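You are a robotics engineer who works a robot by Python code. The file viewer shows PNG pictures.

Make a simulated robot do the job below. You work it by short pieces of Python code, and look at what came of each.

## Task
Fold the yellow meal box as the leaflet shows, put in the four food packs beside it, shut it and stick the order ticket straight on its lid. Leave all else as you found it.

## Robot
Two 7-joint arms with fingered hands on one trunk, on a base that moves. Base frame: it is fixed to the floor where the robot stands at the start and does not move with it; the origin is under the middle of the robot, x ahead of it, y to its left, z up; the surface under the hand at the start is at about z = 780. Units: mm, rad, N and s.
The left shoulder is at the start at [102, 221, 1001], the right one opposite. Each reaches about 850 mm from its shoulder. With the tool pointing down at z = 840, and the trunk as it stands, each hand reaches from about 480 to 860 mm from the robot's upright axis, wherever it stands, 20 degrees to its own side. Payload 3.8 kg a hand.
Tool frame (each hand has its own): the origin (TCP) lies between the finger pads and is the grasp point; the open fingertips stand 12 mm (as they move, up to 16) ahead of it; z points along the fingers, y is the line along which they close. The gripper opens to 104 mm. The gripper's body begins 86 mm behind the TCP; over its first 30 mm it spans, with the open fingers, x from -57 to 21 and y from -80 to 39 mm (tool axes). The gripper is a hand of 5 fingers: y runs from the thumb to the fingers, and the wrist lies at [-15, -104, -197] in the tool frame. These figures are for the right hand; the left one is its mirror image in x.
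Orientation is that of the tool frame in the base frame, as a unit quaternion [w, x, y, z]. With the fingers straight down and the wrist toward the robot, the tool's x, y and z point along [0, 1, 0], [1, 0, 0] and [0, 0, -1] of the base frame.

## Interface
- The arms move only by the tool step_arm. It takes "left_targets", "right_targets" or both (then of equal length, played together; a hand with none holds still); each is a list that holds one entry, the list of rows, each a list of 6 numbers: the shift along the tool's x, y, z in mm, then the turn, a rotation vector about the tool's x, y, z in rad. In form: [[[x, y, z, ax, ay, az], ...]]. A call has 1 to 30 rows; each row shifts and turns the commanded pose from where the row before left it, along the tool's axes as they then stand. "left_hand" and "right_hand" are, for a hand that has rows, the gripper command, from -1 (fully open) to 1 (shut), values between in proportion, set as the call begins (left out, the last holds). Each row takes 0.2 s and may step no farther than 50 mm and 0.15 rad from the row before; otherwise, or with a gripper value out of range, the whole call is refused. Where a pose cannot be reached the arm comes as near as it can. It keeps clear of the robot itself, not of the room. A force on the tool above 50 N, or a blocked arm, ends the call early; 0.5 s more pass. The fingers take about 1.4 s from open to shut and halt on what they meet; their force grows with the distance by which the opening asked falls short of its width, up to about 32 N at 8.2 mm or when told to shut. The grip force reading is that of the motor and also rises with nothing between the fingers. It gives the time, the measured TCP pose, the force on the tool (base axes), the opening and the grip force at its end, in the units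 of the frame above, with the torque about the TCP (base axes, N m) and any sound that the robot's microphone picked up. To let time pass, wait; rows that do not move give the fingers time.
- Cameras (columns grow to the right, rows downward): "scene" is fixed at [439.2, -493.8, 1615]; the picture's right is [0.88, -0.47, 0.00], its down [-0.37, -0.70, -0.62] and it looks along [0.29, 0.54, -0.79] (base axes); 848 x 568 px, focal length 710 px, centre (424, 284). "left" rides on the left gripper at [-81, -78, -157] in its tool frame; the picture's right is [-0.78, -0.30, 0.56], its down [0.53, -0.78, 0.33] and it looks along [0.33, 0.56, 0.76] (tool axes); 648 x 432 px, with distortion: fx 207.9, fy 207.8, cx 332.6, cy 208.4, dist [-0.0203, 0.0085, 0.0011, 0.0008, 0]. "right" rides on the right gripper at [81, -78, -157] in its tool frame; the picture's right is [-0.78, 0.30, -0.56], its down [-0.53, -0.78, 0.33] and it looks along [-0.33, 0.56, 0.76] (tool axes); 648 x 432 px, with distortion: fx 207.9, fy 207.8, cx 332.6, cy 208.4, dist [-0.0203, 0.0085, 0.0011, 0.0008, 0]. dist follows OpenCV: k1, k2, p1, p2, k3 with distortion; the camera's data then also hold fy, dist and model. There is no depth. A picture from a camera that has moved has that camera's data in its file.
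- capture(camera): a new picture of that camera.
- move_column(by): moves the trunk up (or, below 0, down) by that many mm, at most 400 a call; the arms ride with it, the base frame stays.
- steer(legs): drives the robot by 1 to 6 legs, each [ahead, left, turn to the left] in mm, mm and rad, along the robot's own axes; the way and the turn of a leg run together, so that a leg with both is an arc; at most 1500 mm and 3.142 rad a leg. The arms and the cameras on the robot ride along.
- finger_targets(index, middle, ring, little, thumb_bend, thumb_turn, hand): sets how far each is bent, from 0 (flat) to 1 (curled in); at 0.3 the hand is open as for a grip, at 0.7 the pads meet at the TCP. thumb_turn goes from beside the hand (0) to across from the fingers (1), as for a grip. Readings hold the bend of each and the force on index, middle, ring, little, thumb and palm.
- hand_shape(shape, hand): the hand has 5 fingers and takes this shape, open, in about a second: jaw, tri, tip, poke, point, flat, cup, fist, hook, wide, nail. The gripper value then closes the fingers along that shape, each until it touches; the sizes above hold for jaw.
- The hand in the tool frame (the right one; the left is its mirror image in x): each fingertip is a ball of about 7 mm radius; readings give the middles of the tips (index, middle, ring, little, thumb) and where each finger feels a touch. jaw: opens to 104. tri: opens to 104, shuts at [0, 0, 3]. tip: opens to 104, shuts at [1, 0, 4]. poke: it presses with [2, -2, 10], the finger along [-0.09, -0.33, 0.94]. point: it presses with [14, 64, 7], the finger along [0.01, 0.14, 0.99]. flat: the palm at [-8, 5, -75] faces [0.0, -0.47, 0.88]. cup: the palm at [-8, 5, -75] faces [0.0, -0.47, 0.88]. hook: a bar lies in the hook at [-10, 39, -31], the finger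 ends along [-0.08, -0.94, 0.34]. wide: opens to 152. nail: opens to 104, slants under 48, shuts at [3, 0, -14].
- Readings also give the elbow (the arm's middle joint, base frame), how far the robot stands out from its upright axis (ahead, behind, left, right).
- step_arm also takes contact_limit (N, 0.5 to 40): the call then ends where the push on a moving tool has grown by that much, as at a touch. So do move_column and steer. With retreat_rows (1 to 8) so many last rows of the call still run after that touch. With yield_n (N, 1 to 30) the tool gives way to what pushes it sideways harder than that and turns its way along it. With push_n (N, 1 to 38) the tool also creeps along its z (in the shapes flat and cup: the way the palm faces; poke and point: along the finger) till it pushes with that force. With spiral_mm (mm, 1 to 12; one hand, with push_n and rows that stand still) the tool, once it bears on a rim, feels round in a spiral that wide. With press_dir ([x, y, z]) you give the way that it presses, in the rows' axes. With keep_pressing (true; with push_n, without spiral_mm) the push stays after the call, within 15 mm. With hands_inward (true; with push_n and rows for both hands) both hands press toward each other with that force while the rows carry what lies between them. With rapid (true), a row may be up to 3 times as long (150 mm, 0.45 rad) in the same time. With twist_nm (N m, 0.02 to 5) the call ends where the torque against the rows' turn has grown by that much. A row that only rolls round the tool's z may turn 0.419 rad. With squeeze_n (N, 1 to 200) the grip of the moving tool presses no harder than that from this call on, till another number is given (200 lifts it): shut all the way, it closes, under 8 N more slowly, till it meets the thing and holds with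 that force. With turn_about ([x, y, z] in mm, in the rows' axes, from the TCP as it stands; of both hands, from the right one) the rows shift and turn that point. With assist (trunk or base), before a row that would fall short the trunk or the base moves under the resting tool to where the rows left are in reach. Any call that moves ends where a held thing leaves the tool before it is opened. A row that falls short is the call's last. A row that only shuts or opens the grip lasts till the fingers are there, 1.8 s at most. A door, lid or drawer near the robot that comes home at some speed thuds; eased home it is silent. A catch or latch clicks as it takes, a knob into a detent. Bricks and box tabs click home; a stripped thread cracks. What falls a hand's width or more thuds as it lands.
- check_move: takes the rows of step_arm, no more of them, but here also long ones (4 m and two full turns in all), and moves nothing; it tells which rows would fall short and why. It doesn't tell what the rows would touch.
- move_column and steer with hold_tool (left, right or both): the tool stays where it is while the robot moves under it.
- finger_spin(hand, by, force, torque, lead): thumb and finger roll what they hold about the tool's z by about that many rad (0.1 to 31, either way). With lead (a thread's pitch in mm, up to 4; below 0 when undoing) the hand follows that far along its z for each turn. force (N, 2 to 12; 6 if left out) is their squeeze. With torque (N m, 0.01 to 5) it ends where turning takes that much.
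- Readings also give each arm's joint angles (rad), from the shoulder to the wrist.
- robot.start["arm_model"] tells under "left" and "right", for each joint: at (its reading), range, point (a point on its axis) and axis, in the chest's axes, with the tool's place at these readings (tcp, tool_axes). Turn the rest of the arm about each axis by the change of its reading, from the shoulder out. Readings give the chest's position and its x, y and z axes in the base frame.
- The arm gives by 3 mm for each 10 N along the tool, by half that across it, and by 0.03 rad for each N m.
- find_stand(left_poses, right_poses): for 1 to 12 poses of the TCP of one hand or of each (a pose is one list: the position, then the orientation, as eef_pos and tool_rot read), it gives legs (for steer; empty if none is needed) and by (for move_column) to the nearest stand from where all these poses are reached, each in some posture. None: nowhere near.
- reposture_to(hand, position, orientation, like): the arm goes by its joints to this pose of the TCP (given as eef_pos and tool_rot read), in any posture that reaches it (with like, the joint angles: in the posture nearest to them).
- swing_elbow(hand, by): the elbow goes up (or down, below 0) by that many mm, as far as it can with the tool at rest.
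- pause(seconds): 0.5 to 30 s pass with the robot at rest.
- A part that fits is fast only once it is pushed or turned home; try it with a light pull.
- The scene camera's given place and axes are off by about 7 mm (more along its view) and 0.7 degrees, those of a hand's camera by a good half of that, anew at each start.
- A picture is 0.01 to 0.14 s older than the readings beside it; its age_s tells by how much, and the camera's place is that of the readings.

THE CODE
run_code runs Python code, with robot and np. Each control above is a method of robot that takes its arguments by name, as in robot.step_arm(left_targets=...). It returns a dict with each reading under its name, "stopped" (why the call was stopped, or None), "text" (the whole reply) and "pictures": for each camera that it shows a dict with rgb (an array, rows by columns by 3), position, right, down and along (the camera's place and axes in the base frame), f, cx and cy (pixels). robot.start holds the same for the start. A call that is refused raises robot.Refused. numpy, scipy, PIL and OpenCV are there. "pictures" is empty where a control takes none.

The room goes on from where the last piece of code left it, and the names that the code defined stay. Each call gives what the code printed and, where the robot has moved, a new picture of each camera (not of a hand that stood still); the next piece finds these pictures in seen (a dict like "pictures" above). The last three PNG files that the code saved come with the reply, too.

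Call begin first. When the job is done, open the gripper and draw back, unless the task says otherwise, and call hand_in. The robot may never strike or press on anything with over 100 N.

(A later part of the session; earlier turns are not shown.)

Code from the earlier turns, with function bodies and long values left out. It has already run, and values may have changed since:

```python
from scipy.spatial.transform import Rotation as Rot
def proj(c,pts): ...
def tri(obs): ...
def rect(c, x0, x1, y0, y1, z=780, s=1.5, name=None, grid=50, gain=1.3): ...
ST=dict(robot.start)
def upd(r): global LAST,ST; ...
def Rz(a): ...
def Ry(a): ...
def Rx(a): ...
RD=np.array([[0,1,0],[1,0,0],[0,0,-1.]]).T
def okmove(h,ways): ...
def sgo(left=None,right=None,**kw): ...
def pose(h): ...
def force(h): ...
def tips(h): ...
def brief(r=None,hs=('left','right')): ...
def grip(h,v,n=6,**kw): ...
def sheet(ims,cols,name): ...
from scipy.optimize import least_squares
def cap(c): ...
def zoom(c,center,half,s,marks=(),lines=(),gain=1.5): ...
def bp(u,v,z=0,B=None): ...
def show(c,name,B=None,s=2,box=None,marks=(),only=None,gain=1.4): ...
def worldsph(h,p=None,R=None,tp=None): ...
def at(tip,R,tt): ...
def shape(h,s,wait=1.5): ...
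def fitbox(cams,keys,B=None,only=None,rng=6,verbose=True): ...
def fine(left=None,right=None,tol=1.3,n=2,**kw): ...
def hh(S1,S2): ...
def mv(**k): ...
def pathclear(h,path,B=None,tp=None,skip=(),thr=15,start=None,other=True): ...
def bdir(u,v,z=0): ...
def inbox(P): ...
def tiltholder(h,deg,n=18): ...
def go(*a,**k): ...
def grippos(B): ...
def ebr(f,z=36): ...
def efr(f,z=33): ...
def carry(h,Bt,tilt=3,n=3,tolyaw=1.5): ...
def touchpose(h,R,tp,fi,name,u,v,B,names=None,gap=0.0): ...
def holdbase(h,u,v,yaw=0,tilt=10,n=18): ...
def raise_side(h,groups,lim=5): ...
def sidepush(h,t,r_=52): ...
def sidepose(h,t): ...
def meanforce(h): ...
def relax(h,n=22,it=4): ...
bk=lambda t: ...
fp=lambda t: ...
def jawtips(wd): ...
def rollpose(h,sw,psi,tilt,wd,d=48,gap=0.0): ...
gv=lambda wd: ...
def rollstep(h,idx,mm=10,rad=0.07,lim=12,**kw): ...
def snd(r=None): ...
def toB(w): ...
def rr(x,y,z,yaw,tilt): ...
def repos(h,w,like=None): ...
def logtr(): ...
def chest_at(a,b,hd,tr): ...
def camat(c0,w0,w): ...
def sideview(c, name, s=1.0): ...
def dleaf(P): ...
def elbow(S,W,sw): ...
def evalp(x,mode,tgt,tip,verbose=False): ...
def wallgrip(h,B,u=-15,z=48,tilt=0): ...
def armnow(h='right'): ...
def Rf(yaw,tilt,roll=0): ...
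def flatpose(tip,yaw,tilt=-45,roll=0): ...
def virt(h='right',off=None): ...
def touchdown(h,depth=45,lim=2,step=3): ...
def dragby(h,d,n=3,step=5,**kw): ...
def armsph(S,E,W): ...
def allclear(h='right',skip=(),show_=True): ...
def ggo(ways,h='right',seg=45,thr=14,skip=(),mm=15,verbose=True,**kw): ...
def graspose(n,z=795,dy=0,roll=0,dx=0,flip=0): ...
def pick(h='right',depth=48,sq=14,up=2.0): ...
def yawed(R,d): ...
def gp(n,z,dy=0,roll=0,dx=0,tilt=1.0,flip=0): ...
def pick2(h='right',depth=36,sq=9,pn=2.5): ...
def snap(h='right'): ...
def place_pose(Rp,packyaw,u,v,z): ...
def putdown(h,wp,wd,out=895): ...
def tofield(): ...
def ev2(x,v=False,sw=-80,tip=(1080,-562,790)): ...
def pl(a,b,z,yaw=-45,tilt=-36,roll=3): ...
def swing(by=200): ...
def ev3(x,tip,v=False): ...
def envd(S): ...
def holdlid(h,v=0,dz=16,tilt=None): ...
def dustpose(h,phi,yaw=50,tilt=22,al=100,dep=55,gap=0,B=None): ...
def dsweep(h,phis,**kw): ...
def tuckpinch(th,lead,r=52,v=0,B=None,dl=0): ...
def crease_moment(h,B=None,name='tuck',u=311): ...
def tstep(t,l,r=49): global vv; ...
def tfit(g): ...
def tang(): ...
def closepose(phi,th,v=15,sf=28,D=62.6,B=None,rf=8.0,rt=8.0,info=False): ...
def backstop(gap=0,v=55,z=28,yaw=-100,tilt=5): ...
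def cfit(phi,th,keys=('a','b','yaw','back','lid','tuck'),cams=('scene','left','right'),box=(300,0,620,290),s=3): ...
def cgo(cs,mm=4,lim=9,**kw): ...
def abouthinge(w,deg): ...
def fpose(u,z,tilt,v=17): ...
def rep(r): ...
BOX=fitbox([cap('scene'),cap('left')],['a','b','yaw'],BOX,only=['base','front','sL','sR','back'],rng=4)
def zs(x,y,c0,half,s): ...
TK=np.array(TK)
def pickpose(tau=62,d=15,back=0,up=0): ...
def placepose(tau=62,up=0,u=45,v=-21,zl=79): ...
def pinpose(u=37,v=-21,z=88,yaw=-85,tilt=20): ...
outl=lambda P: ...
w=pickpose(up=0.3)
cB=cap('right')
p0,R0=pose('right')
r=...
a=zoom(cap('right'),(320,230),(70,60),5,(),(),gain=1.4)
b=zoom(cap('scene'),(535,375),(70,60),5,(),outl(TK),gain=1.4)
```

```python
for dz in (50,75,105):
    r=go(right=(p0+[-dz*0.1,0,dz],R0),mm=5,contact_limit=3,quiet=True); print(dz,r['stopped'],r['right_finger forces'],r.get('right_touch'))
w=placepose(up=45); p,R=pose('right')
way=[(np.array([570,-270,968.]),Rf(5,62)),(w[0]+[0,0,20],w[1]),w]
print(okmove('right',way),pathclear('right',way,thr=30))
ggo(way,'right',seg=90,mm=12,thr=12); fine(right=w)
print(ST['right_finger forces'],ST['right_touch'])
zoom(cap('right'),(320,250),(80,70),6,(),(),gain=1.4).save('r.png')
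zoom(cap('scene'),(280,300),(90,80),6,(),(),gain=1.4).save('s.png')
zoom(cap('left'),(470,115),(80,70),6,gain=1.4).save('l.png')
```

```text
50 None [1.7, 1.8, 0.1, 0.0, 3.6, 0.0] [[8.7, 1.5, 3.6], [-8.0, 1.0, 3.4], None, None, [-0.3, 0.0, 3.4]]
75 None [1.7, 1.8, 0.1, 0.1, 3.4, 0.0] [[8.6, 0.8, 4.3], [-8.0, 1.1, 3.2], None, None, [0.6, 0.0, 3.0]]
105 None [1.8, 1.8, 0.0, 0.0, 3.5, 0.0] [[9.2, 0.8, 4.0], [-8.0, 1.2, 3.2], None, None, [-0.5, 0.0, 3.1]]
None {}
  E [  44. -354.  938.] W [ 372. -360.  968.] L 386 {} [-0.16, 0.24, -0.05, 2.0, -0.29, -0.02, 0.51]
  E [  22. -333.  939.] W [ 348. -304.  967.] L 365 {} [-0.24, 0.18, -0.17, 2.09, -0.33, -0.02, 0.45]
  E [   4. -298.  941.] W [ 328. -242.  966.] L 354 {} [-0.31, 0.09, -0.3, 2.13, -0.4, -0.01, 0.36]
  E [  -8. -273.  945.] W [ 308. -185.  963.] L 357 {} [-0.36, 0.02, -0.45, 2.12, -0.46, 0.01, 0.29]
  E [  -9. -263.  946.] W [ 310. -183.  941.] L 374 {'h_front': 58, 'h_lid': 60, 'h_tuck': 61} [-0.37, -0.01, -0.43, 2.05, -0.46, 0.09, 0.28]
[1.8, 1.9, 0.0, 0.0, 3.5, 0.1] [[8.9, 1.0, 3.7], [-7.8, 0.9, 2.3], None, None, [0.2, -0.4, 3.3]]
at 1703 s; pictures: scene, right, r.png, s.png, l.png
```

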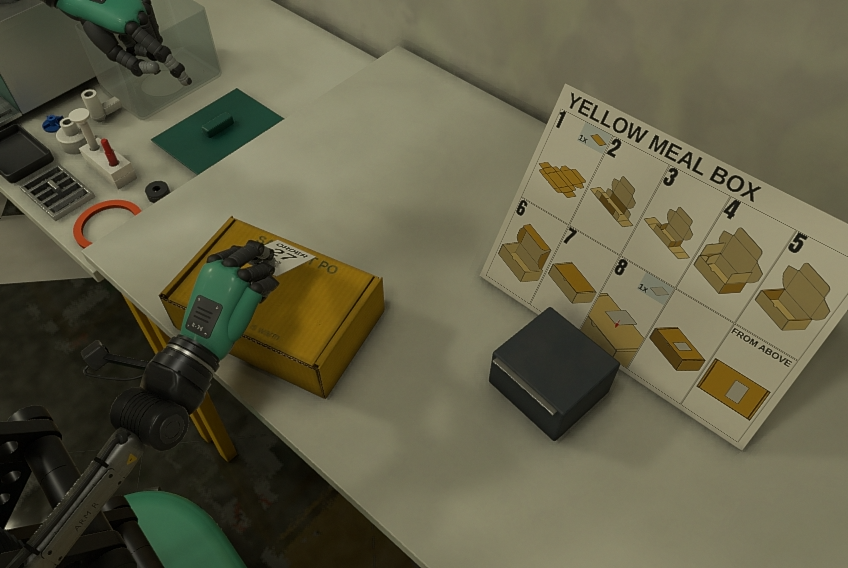

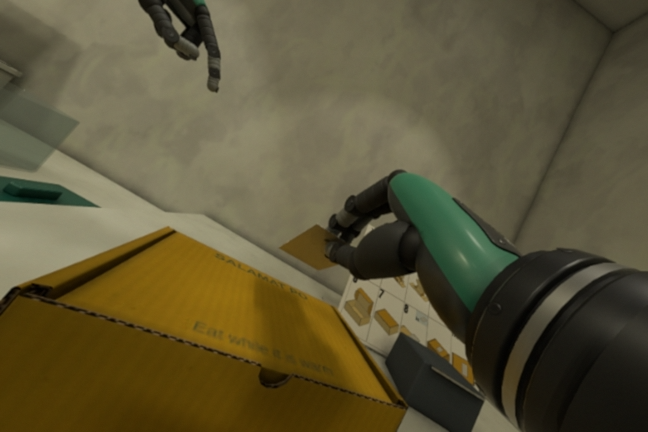

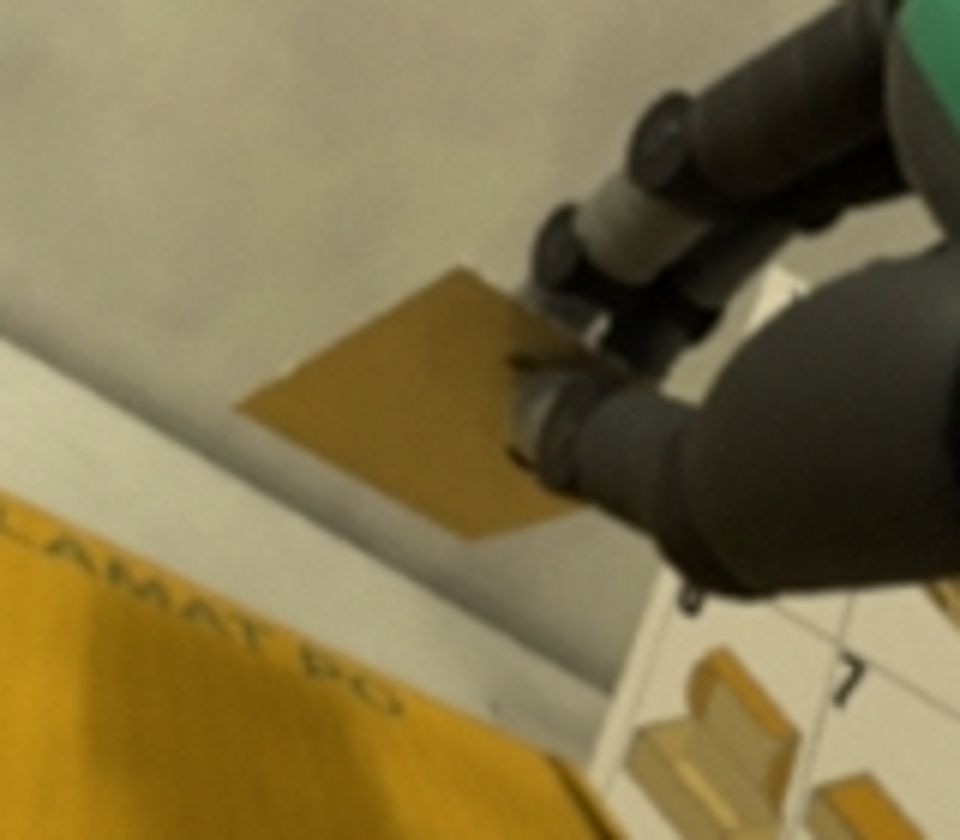

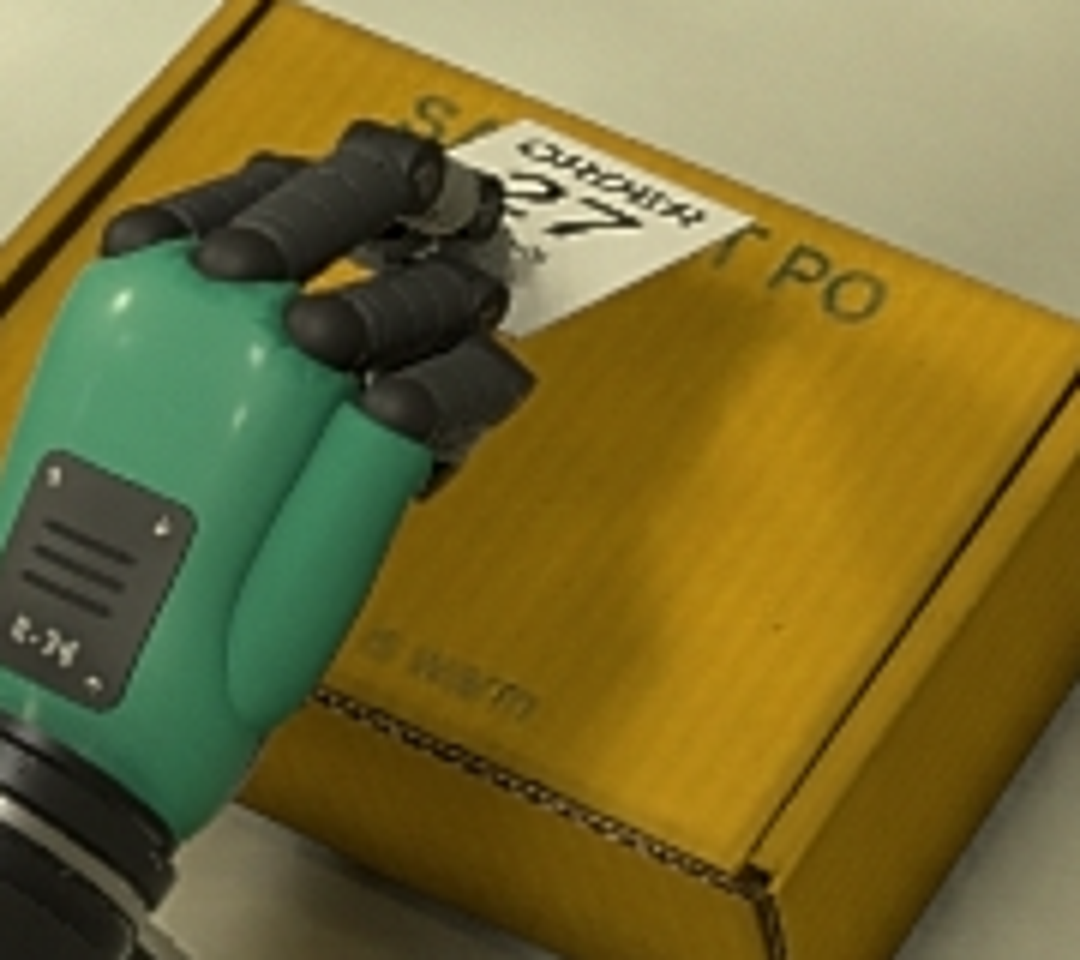

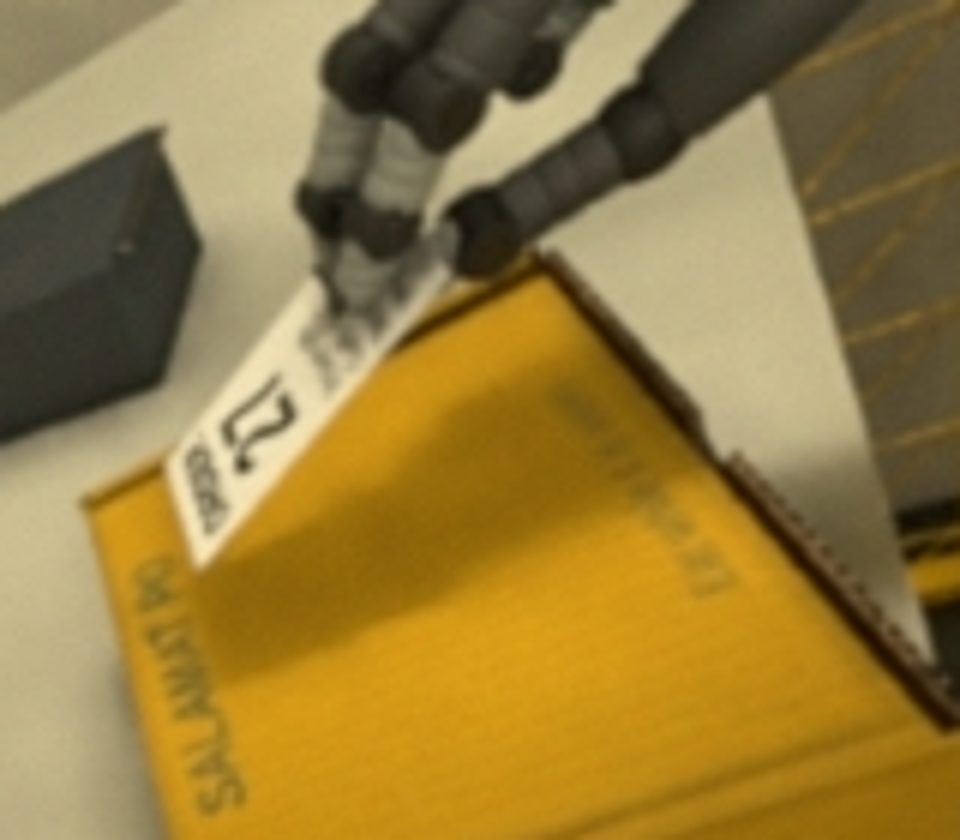

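```python
cR,cS,cL=cap('right'),cap('scene'),cap('left')
zr=lambda x,y:zs(x,y,(320,250),(80,70),6); zc=lambda x,y:zs(x,y,(280,300),(90,80),6); zl=lambda x,y:zs(x,y,(470,115),(80,70),6)
OB=[(0,cR,zr(232,407)),(0,cS,zc(524,117)),(0,cL,zl(200,572)),(1,cR,zr(470,543)),(1,cS,zc(758,218)),(1,cL,zl(163,463)),(3,cR,zr(460,264))]
for k in (0,1):
    P,e=tri([(c,*uv) for i,c,uv in OB if i==k]); print(np.round(inbox(P),1),np.round(e,1))
TC=np.array([[45,30,0],[45,-30,0],[-45,-30,0],[-45,30,0.]])
p,R=pose('right'); R0=R@np.array([[0,1,0],[0,0,1],[1,0,0.]])   # ticket x=tool z, y=tool x, z=tool y
def tpose(x): return p+R@np.array([0,0,33.3])+x[:3], Rot.from_rotvec(x[3:]).as_matrix()@R0
def res(x):
    t,Q=tpose(x); n=Q[:,2]
    return np.r_[np.concatenate([(proj(c,t+Q@TC[i])-uv)*(0.6 if c is cL else 1) for i,c,uv in OB]),0.7*(n@(p+R@np.array([0,0.5,3.3])-t))]
s=least_squares(res,np.zeros(6)); t,Q=tpose(s.x); print(np.round(s.fun,2))
TinH=(R.T@(t-p),R.T@Q); print('in hand',np.round(TinH[0],1),np.round(TinH[1],3))
print(np.round(inbox(t+TC@Q.T),1))
B=fitbox([cS],['a','b','yaw'],BOX,only=['front','sL','sR','back','base'],rng=3)
B2=fitbox([cS,cL,cR],['a','b','yaw'],BOX,only=['front','sL','sR','back','base'],rng=3)
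tgt=np.array([bp(u,v-21,79.5) for u,v,_ in TC]); 
rect(cS,420,660,-240,70,z=859.5,s=3.2,name='s.png',grid=0)
show(cS,'a.png',s=4,box=(150,205,395,405),only=['front','sL','sR','back','lid'])
```

```text
[ 44.3  11.3 123.2] [1.4 0.3 1.3]
[ 44.2 -49.2 122.4] [0.4 0.5 0.3]
[-0.69  0.08  0.45 -0.27 -0.21 -0.62  0.21  0.23 -0.47 -0.19  0.28 -0.32
  0.12  0.2  -0.23]
in hand [ 1.3 -0.6 33.5] [[-0.01   1.    -0.017]
 [-0.05   0.016  0.999]
 [ 0.999  0.011  0.05 ]]
[[ 44.4  11.  123.8]
 [ 43.3 -49.  122.9]
 [-34.1 -48.3 168.8]
 [-33.   11.7 169.7]]
{'a': 538.2, 'b': -85.1, 'yaw': 14.7} n 102 med 0.23
{'a': 539.0, 'b': -84.2, 'yaw': 14.2} n 246 med 0.51
at 1703 s; pictures: s.png, a.png
```

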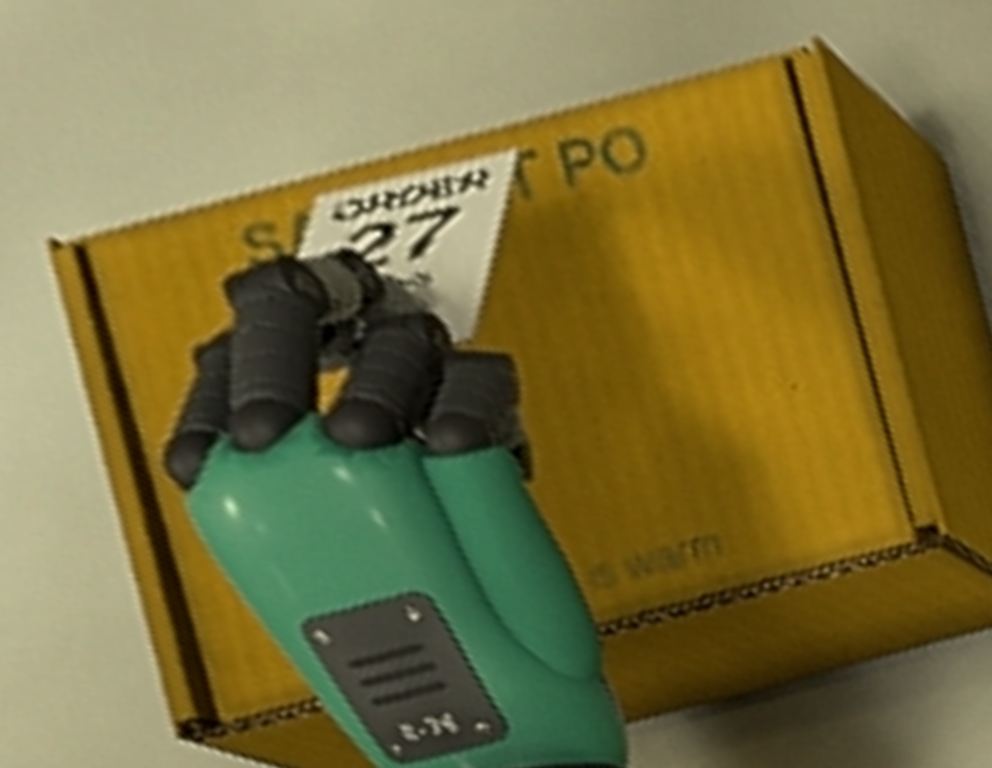

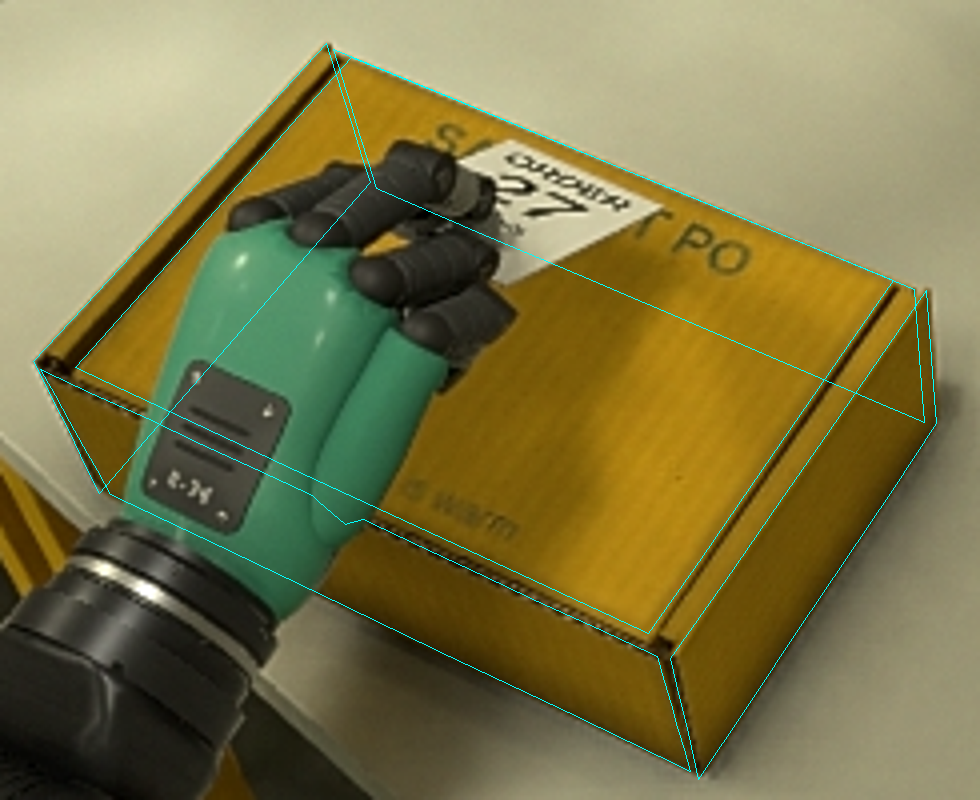

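```python
BOX=mv(a=538.6,b=-84.6,yaw=14.45)
def tplace(sig=28,up=0,u=45.5,v=-21,zl=79.5,dy=0):
    Q=Rz(BOX['yaw']+dy)@Ry(sig); t=bp(u,v,zl+up)-Q@np.array([45,0,0.]); R=Q@TinH[1].T; return (t-R@TinH[0],R)
def tnow():
    p,R=pose('right'); return p+R@TinH[0]+TC@(R@TinH[1]).T
print(np.round(tplace()[1],2))
w=tplace(up=8); sgo(right=w,mm=6,contact_limit=2); fine(right=w,tol=0.9)
print(np.round(inbox(tnow()),1))
wp=pinpose(u=39,z=135,yaw=-88,tilt=15)
way=[(wp[0]+bdir(10,60,40),wp[1]),wp]
print(okmove('left',way),pathclear('left',way,thr=40), hh(worldsph('left',*pinpose(u=39,z=90,yaw=-88,tilt=15)),worldsph('right',*tplace())))
ggo(way,'left',seg=100,mm=18,thr=10); fine(left=wp)
cR,cS,cL=cap('right'),cap('scene'),cap('left')
tgt=np.array([bp(u+0.5,v-21,79.5) for u,v,_ in TC]); L=[(np.r_[tgt,tgt[:1]],(0,255,0))]+outl(tnow())
zoom(cS,(280,300),(90,80),6,(),L,gain=1.4).save('s.png'); zoom(cR,(300,250),(100,80),5,(),L,gain=1.4).save('r.png'); zoom(cL,(380,190),(100,80),5,(),L,gain=1.4).save('l.png')
```

```text
[[-0.27  0.41  0.87]
 [ 0.96  0.12  0.24]
 [-0.01  0.91 -0.42]]
t 1705.2 stopped: None
  right [ 522.4 -113.   903.2] z [ 0.87  0.24 -0.43] y [0.41 0.13 0.9 ] F [ 0.6 -0.5  0. ] w 0.0 ff [1.7, 1.8, 0.1, 0.1, 3.4, 0.0]
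  > stops so far: 1
[[ 46.4   8.9  86.3]
 [ 46.  -51.1  86.6]
 [-33.8 -50.4 128.4]
 [-33.3   9.6 128.1]]
None {} 44
  E [ 252.  414. 1165.] W [ 540.  255. 1143.] L 413 {} [0.65, 1.36, -0.7, 1.89, 2.0, -0.81, -0.84]
  E [ 286.  382. 1114.] W [ 544.  177. 1102.] L 413 {} [0.69, 1.12, -0.8, 1.89, 1.77, -0.82, -0.77]
  E [ 310.  346. 1079.] W [ 549.  120. 1062.] L 430 {'h_lid': 48} [0.72, 0.94, -0.9, 1.81, 1.57, -0.77, -0.66]
at 1712 s; pictures: scene, right, left, s.png, r.png, l.png
```

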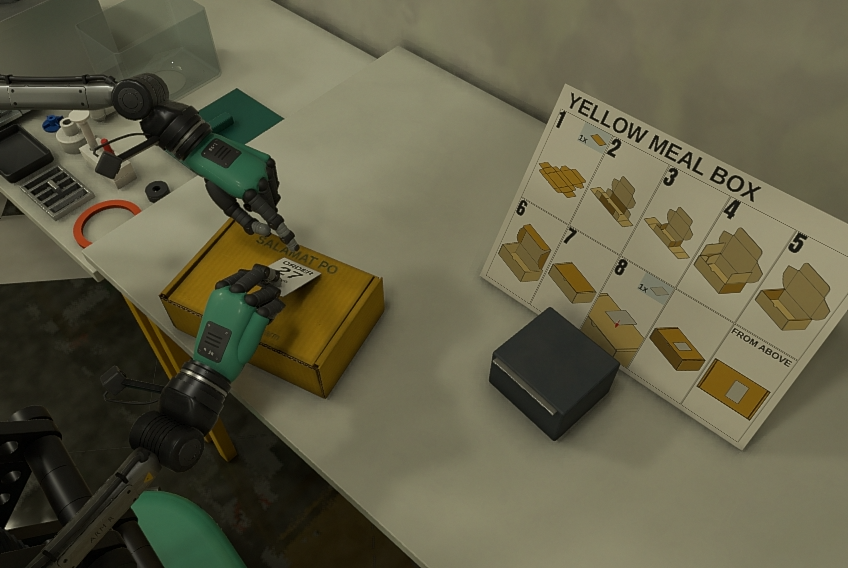

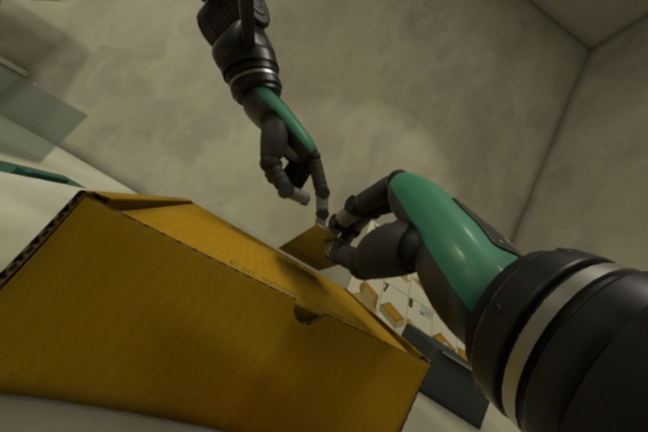

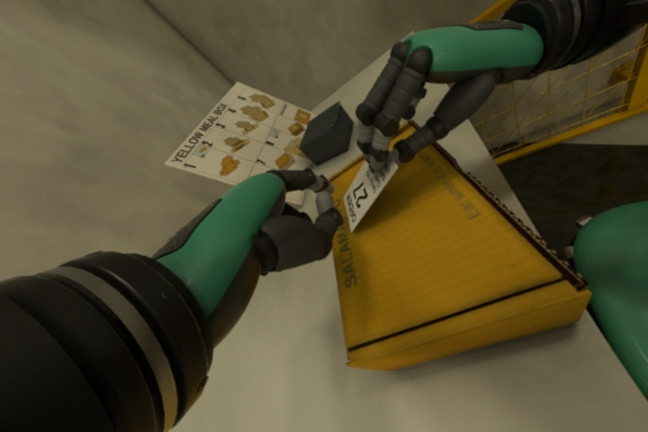

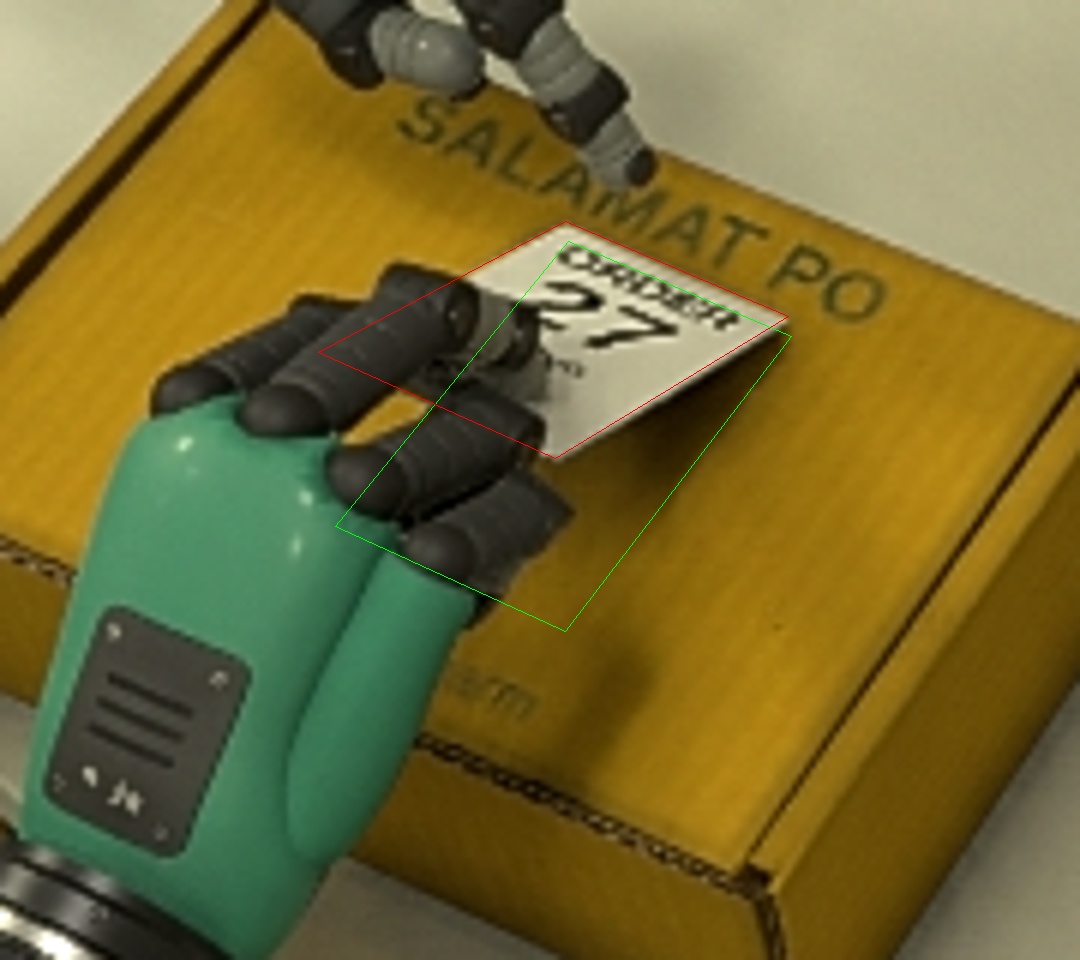

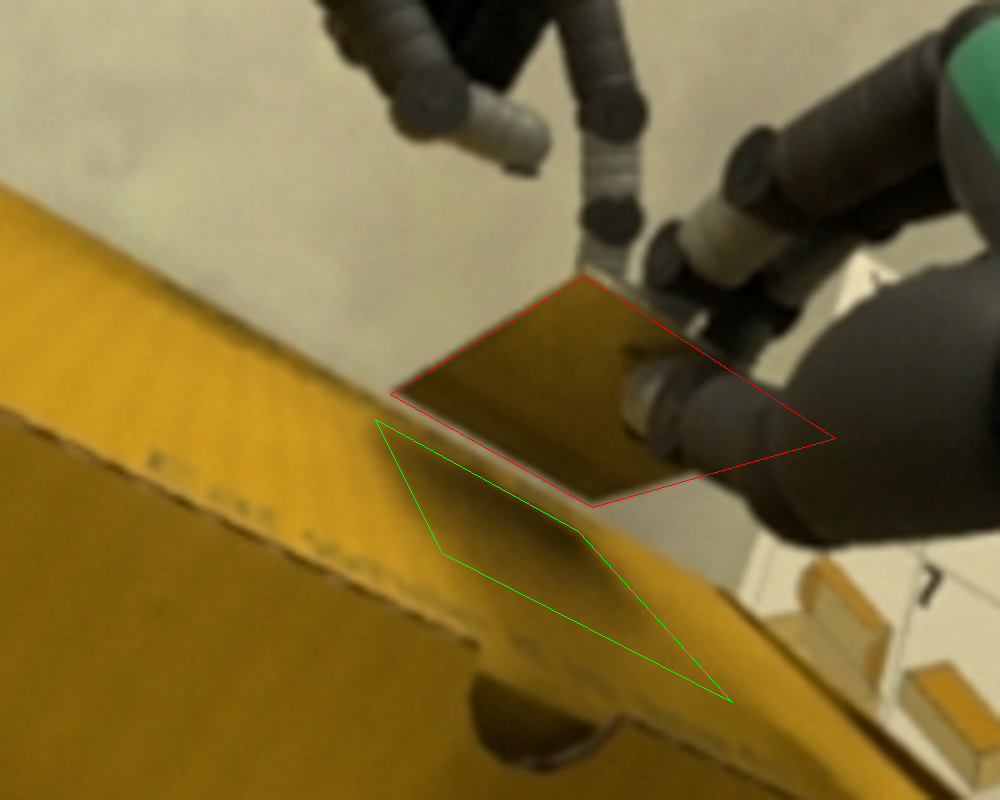

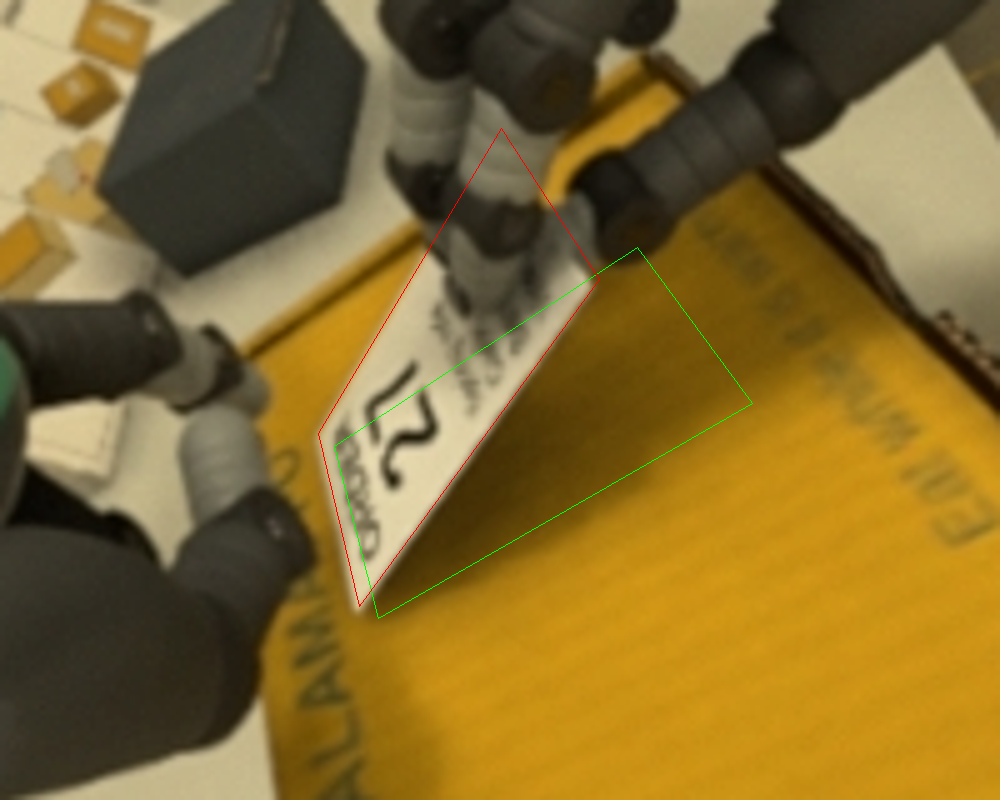

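```python
w=tplace(up=-0.7); sgo(right=w,mm=1.5,contact_limit=2); fine(right=w,tol=0.9)
print(np.round(inbox(tnow()),1),ST['right_touch'],ST['right_finger forces'])
wp=pinpose(u=38.5,z=102,yaw=-88,tilt=15); sgo(left=wp,mm=6,contact_limit=2); fine(left=wp,tol=0.9)
print(np.round(inbox(tips('left'))[0],1))
for z in np.arange(98,86,-1.5):
    r=go(left=pinpose(u=38.5,z=z,yaw=-88,tilt=15),mm=2,quiet=True); f=r['left_finger forces'][0]; print(z,np.round(inbox(tips('left'))[0],1),f)
    if f>0.6: break
cR,cS,cL=cap('right'),cap('scene'),cap('left')
L=[(np.r_[tgt,tgt[:1]],(0,255,0))]
zoom(cS,(280,300),(70,60),7,(),L,gain=1.4).save('s.png'); zoom(cR,(310,245),(70,60),7,(),L,gain=1.4).save('r.png'); zoom(cL,(350,160),(80,70),6,(),L,gain=1.4).save('l.png')
```

```text
t 1713.3 stopped: None
  right [ 518.9 -112.1  897.1] z [ 0.87  0.24 -0.42] y [0.41 0.12 0.91] F [-0.3 -0.5  0.8] w 0.0 ff [1.7, 1.8, 0.0, 0.1, 3.5, 0.1]
  > stops so far: 1
  ! right off by 3.1 mm 0.3 deg
[[ 45.9   9.1  78.9]
 [ 46.2 -50.9  78.8]
 [-33.4 -51.3 120.9]
 [-33.6   8.7 121. ]] [[9.2, 1.1, 4.4], [-7.5, 0.1, 3.3], None, None, [0.1, 0.5, 3.1]] [1.6, 1.9, 0.0, 0.0, 3.5, 0.0]
t 1716.3 stopped: None
  left [575.9 -31.6 863.5] z [ 0.08 -0.25 -0.97] y [ 0.28 -0.93  0.26] F [-0.2 -0.3 -0.7] w 0.0 ff [0.0, 0.1, 0.0, 0.1, 0.0, 0.1]
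  > stops so far: 1
[ 40.2 -21.1 102.4]
98.0 [ 37.3 -18.9  98.5] 0.1
96.5 [ 38.1 -19.9  95.3] 0.0
95.0 [ 39.  -20.2  95.3] 0.0
93.5 [ 38.5 -20.7  93.7] 0.0
92.0 [ 38.7 -18.9  91.5] 0.0
90.5 [ 39.7 -22.1  90.6] 1.1
at 1721 s; pictures: scene, right, left, s.png, r.png, l.png
```

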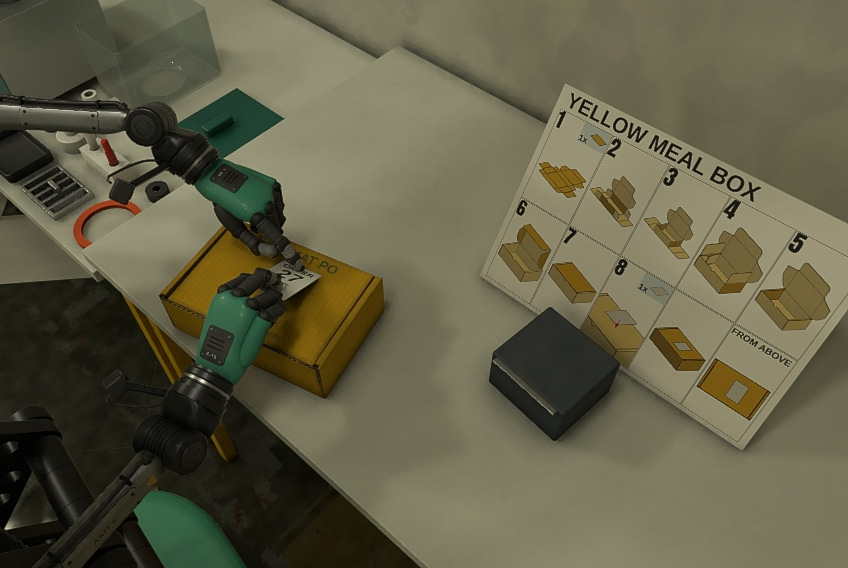

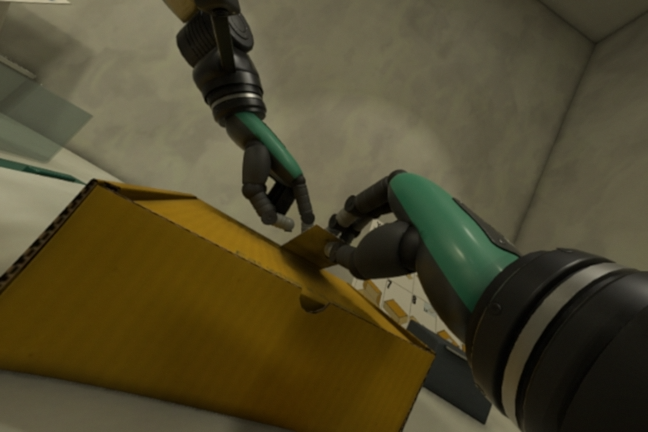

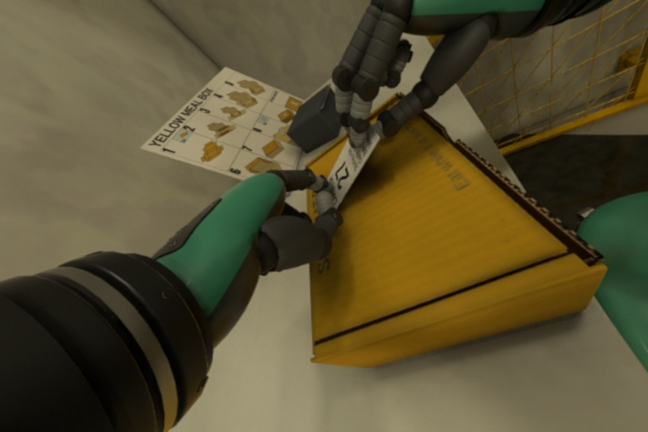

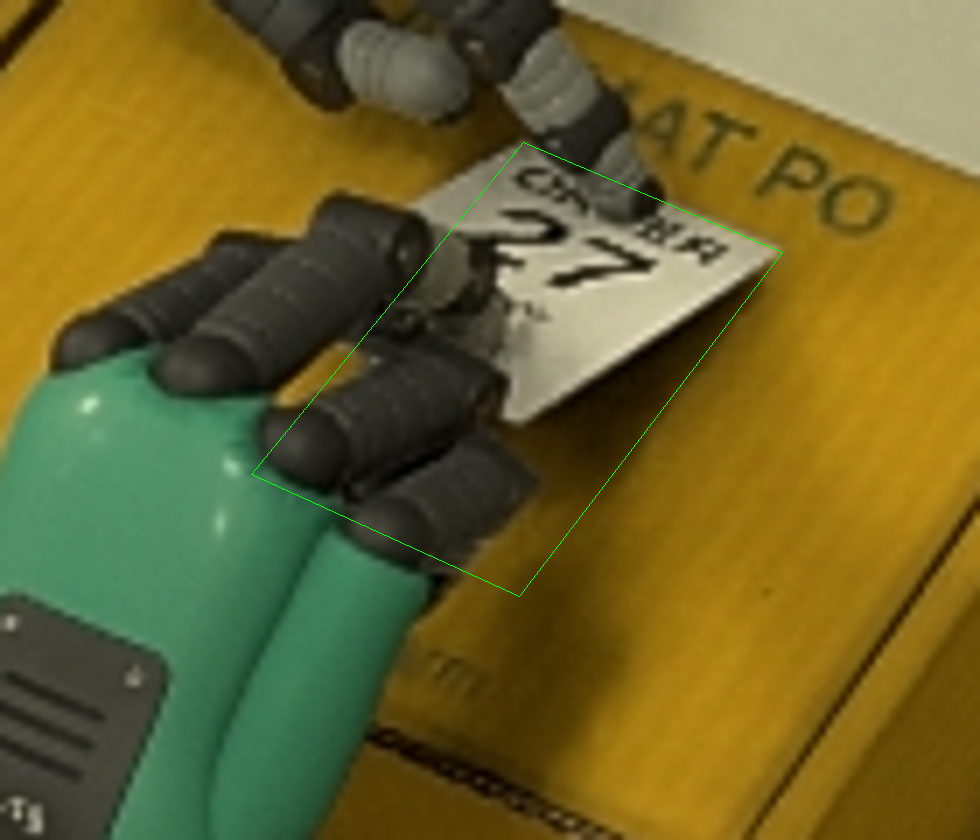

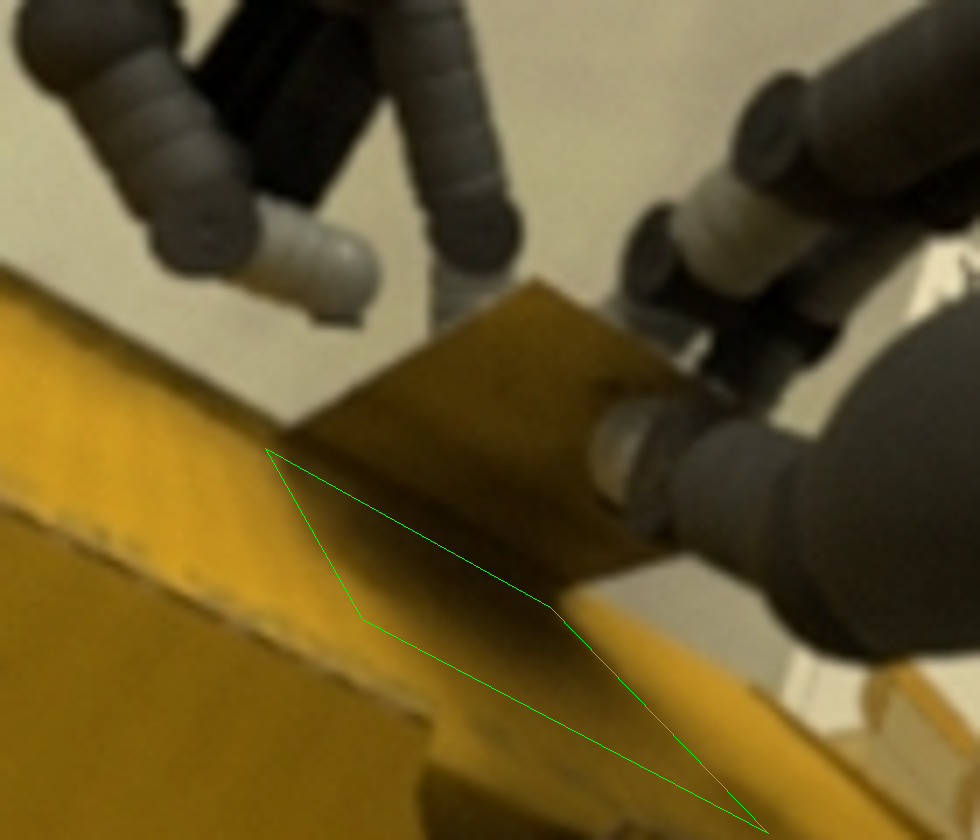

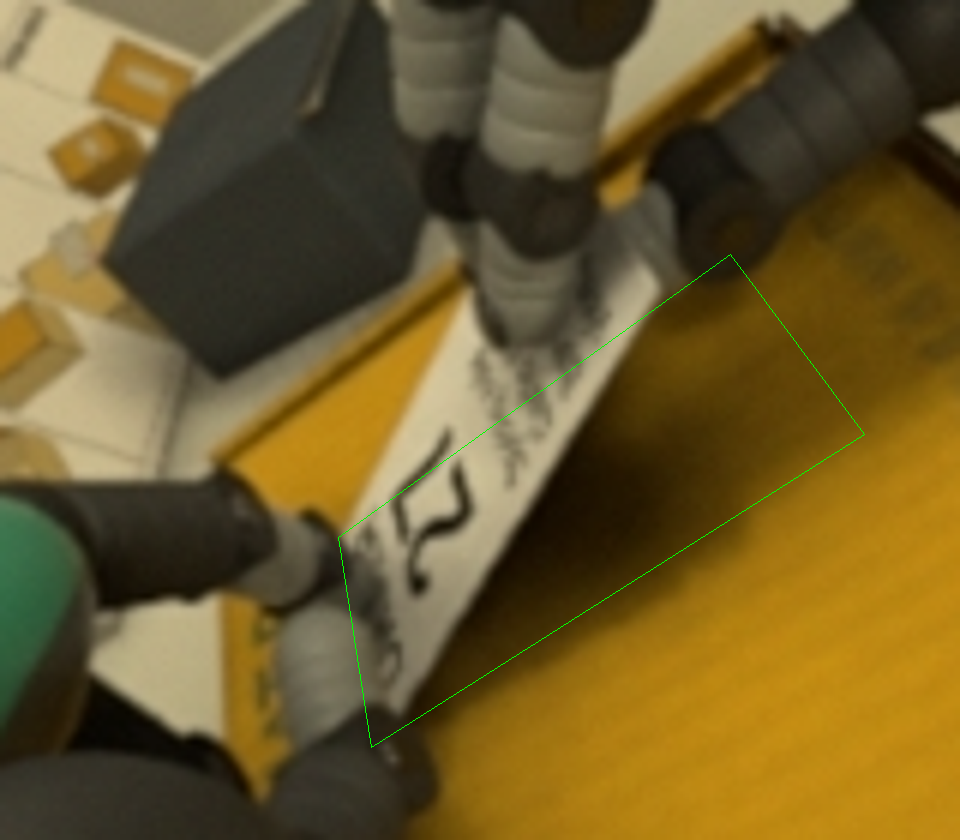

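```python
p,R=pose('left')
r=upd(robot.step_arm(left_targets=[[[0]*6]*6],push_n=2.5,press_dir=[float(x) for x in R.T@np.array([0,0,-1.])],keep_pressing=True)); print(r['left_finger forces'],np.round(inbox(tips('left'))[0],1),r.get('left_still pressing with'))
r=upd(robot.finger_targets(hand='right',index=0.52,middle=0.52)); print(r['right_finger forces'],r['left_finger forces'],r['right_fingertips'],np.round(inbox(tips('right'))[[0,1,4]],1).tolist(),r['stopped'])
cS,cL=cap('scene'),cap('left')
zoom(cS,(280,300),(70,60),7,(),L,gain=1.4).save('s.png'); zoom(cL,(350,160),(80,70),6,(),L,gain=1.4).save('l.png')
```

```text
[2.6, 0.0, 0.0, 0.1, 0.0, 0.0] [ 39.2 -21.5  90.1] 2.5
[0.0, 0.1, 0.0, 0.0, 0.5, 0.1] [3.4, 0.0, 0.1, 0.0, 0.0, 0.0] [[8.4, 11.7, 3.3], [-6.6, 12.4, 2.8], [-25.5, -4.9, -64.0], [-35.9, -6.1, -68.8], [0.6, -5.8, 2.8]] [[-15.8, -12.8, 124.6], [-15.6, -27.8, 125.6], [-23.5, -20.9, 109.1]] None
at 1724 s; pictures: scene, right, s.png, l.png
```

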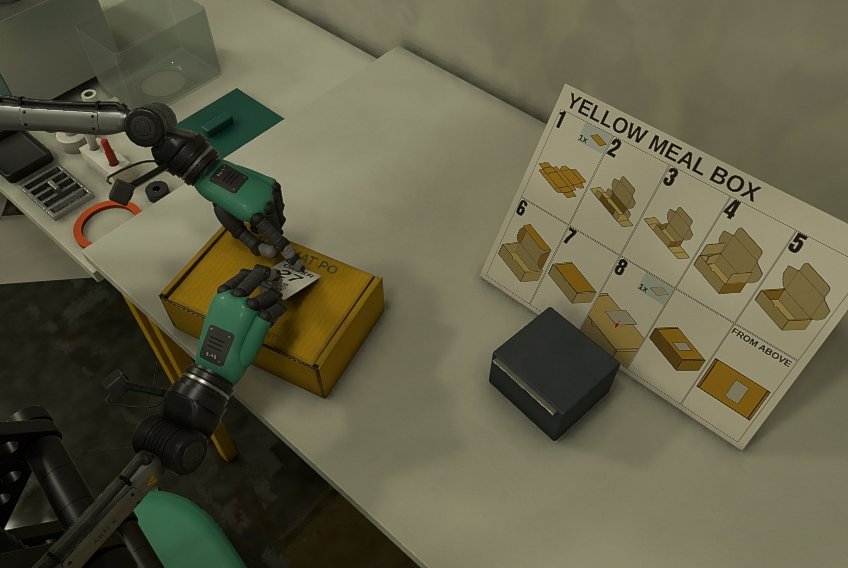

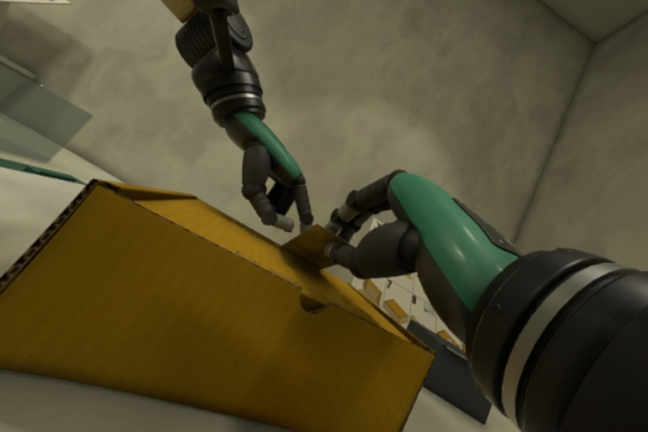

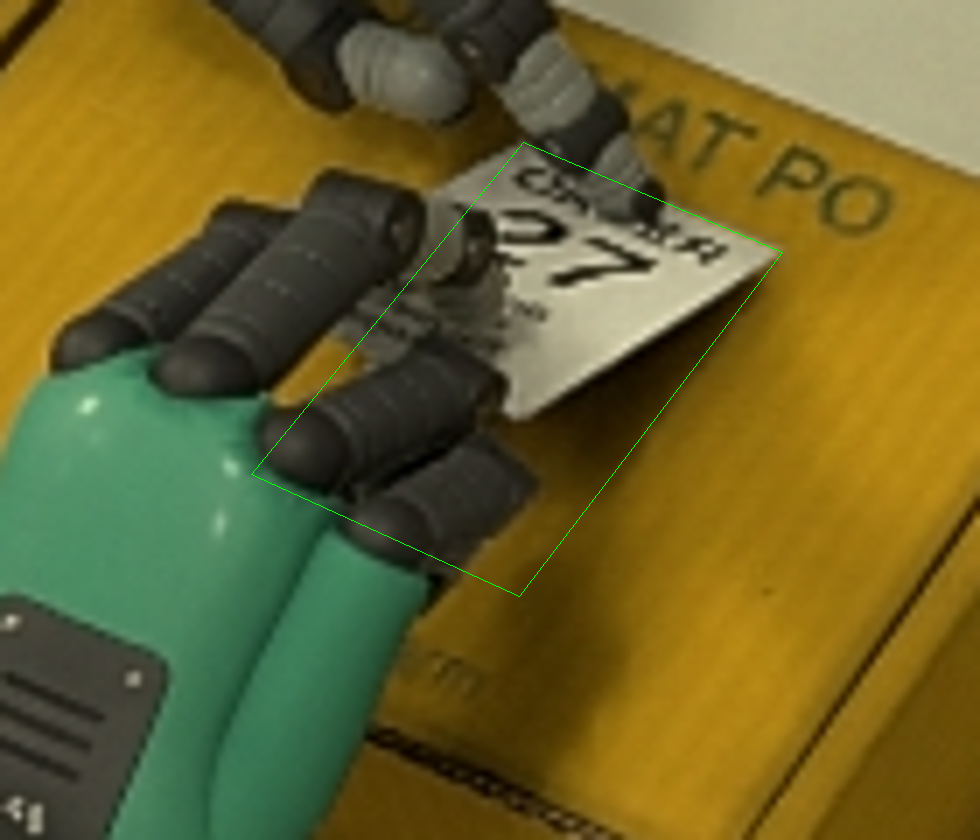

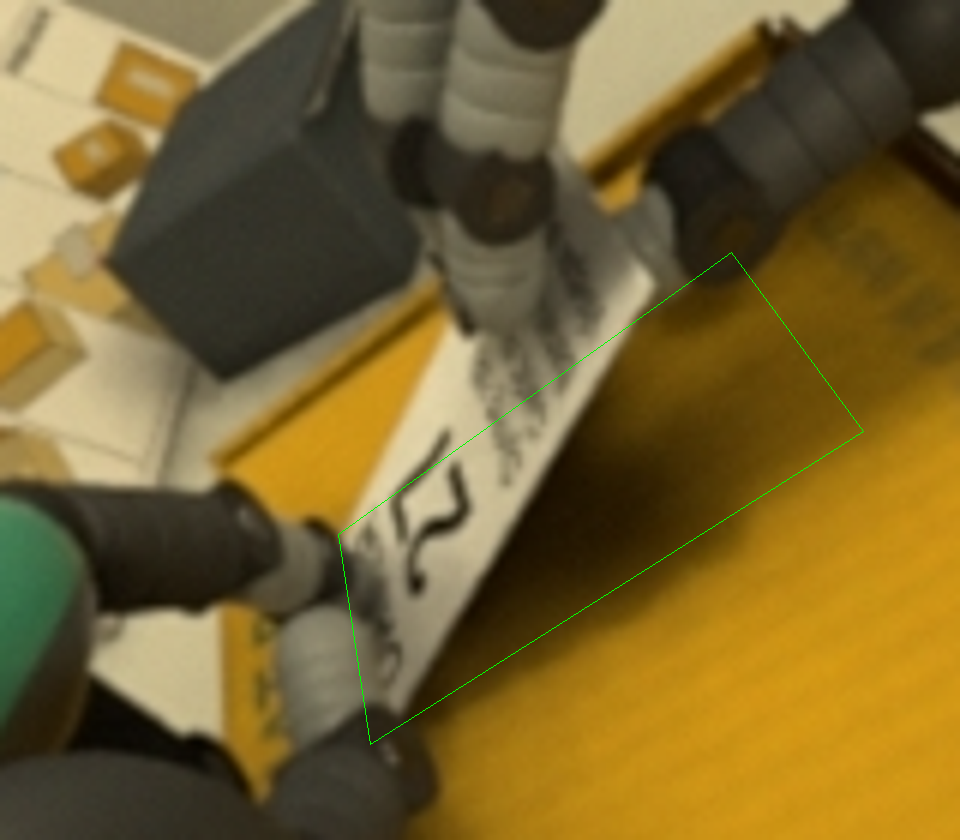

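```python
r=upd(robot.finger_targets(hand='right',index=0.42,middle=0.42)); print(r['right_fingertips'])
th=np.array(ST['right_fingertips'][4])
def thpose(sig,d,tau):
    s_=np.radians(sig); c=bp(46-d*np.cos(s_)-7*np.sin(s_),-21,79.5+d*np.sin(s_)-7*np.cos(s_)); return at(c,Rz(BOX['yaw']+1)@Ry(-tau)@RD,th)
print(okmove('right',[thpose(23,78,58),thpose(18,81,52),thpose(14,83,46)]))
for a in ((23,78,58),(18,81,52),(14,83,46)):
    r=go(right=thpose(*a),mm=2,rad=0.04,contact_limit=3,quiet=True); print(a,r['stopped'],r['right_finger forces'],r['left_finger forces'][0],np.round(inbox(tips('right'))[4],1),np.round(inbox(tips('left'))[0],1),snd())
    if r['stopped']: break
cS,cL=cap('scene'),cap('left')
zoom(cS,(280,300),(70,60),7,(),L,gain=1.4).save('s.png'); zoom(cL,(370,160),(80,70),6,(),L,gain=1.4).save('l.png')
```

```text
[[5.7, 24.5, 5.9], [-10.2, 20.2, 3.0], [-25.5, -4.9, -64.0], [-35.9, -6.1, -68.8], [0.6, -5.8, 2.8]]
None
(23, 78, 58) None [0.1, 0.0, 0.1, 0.1, 0.2, 0.0] 1.8 [-28.  -22.5 102.3] [ 39.1 -20.5  90.2] []
  ! right off by 3.0 mm 0.3 deg
(18, 81, 52) None [0.0, 0.0, 0.1, 0.0, 0.2, 0.1] 2.1 [-36.1 -20.9  98.6] [ 40.4 -20.2  88.2] []
  ! right off by 4.2 mm 0.3 deg
(14, 83, 46) None [0.0, 0.0, 0.0, 0.0, 0.3, 0.0] 2.2 [-32.4 -19.8  93.1] [ 39.6 -20.9  88.8] []
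at 1729 s; pictures: scene, right, s.png, l.png
```

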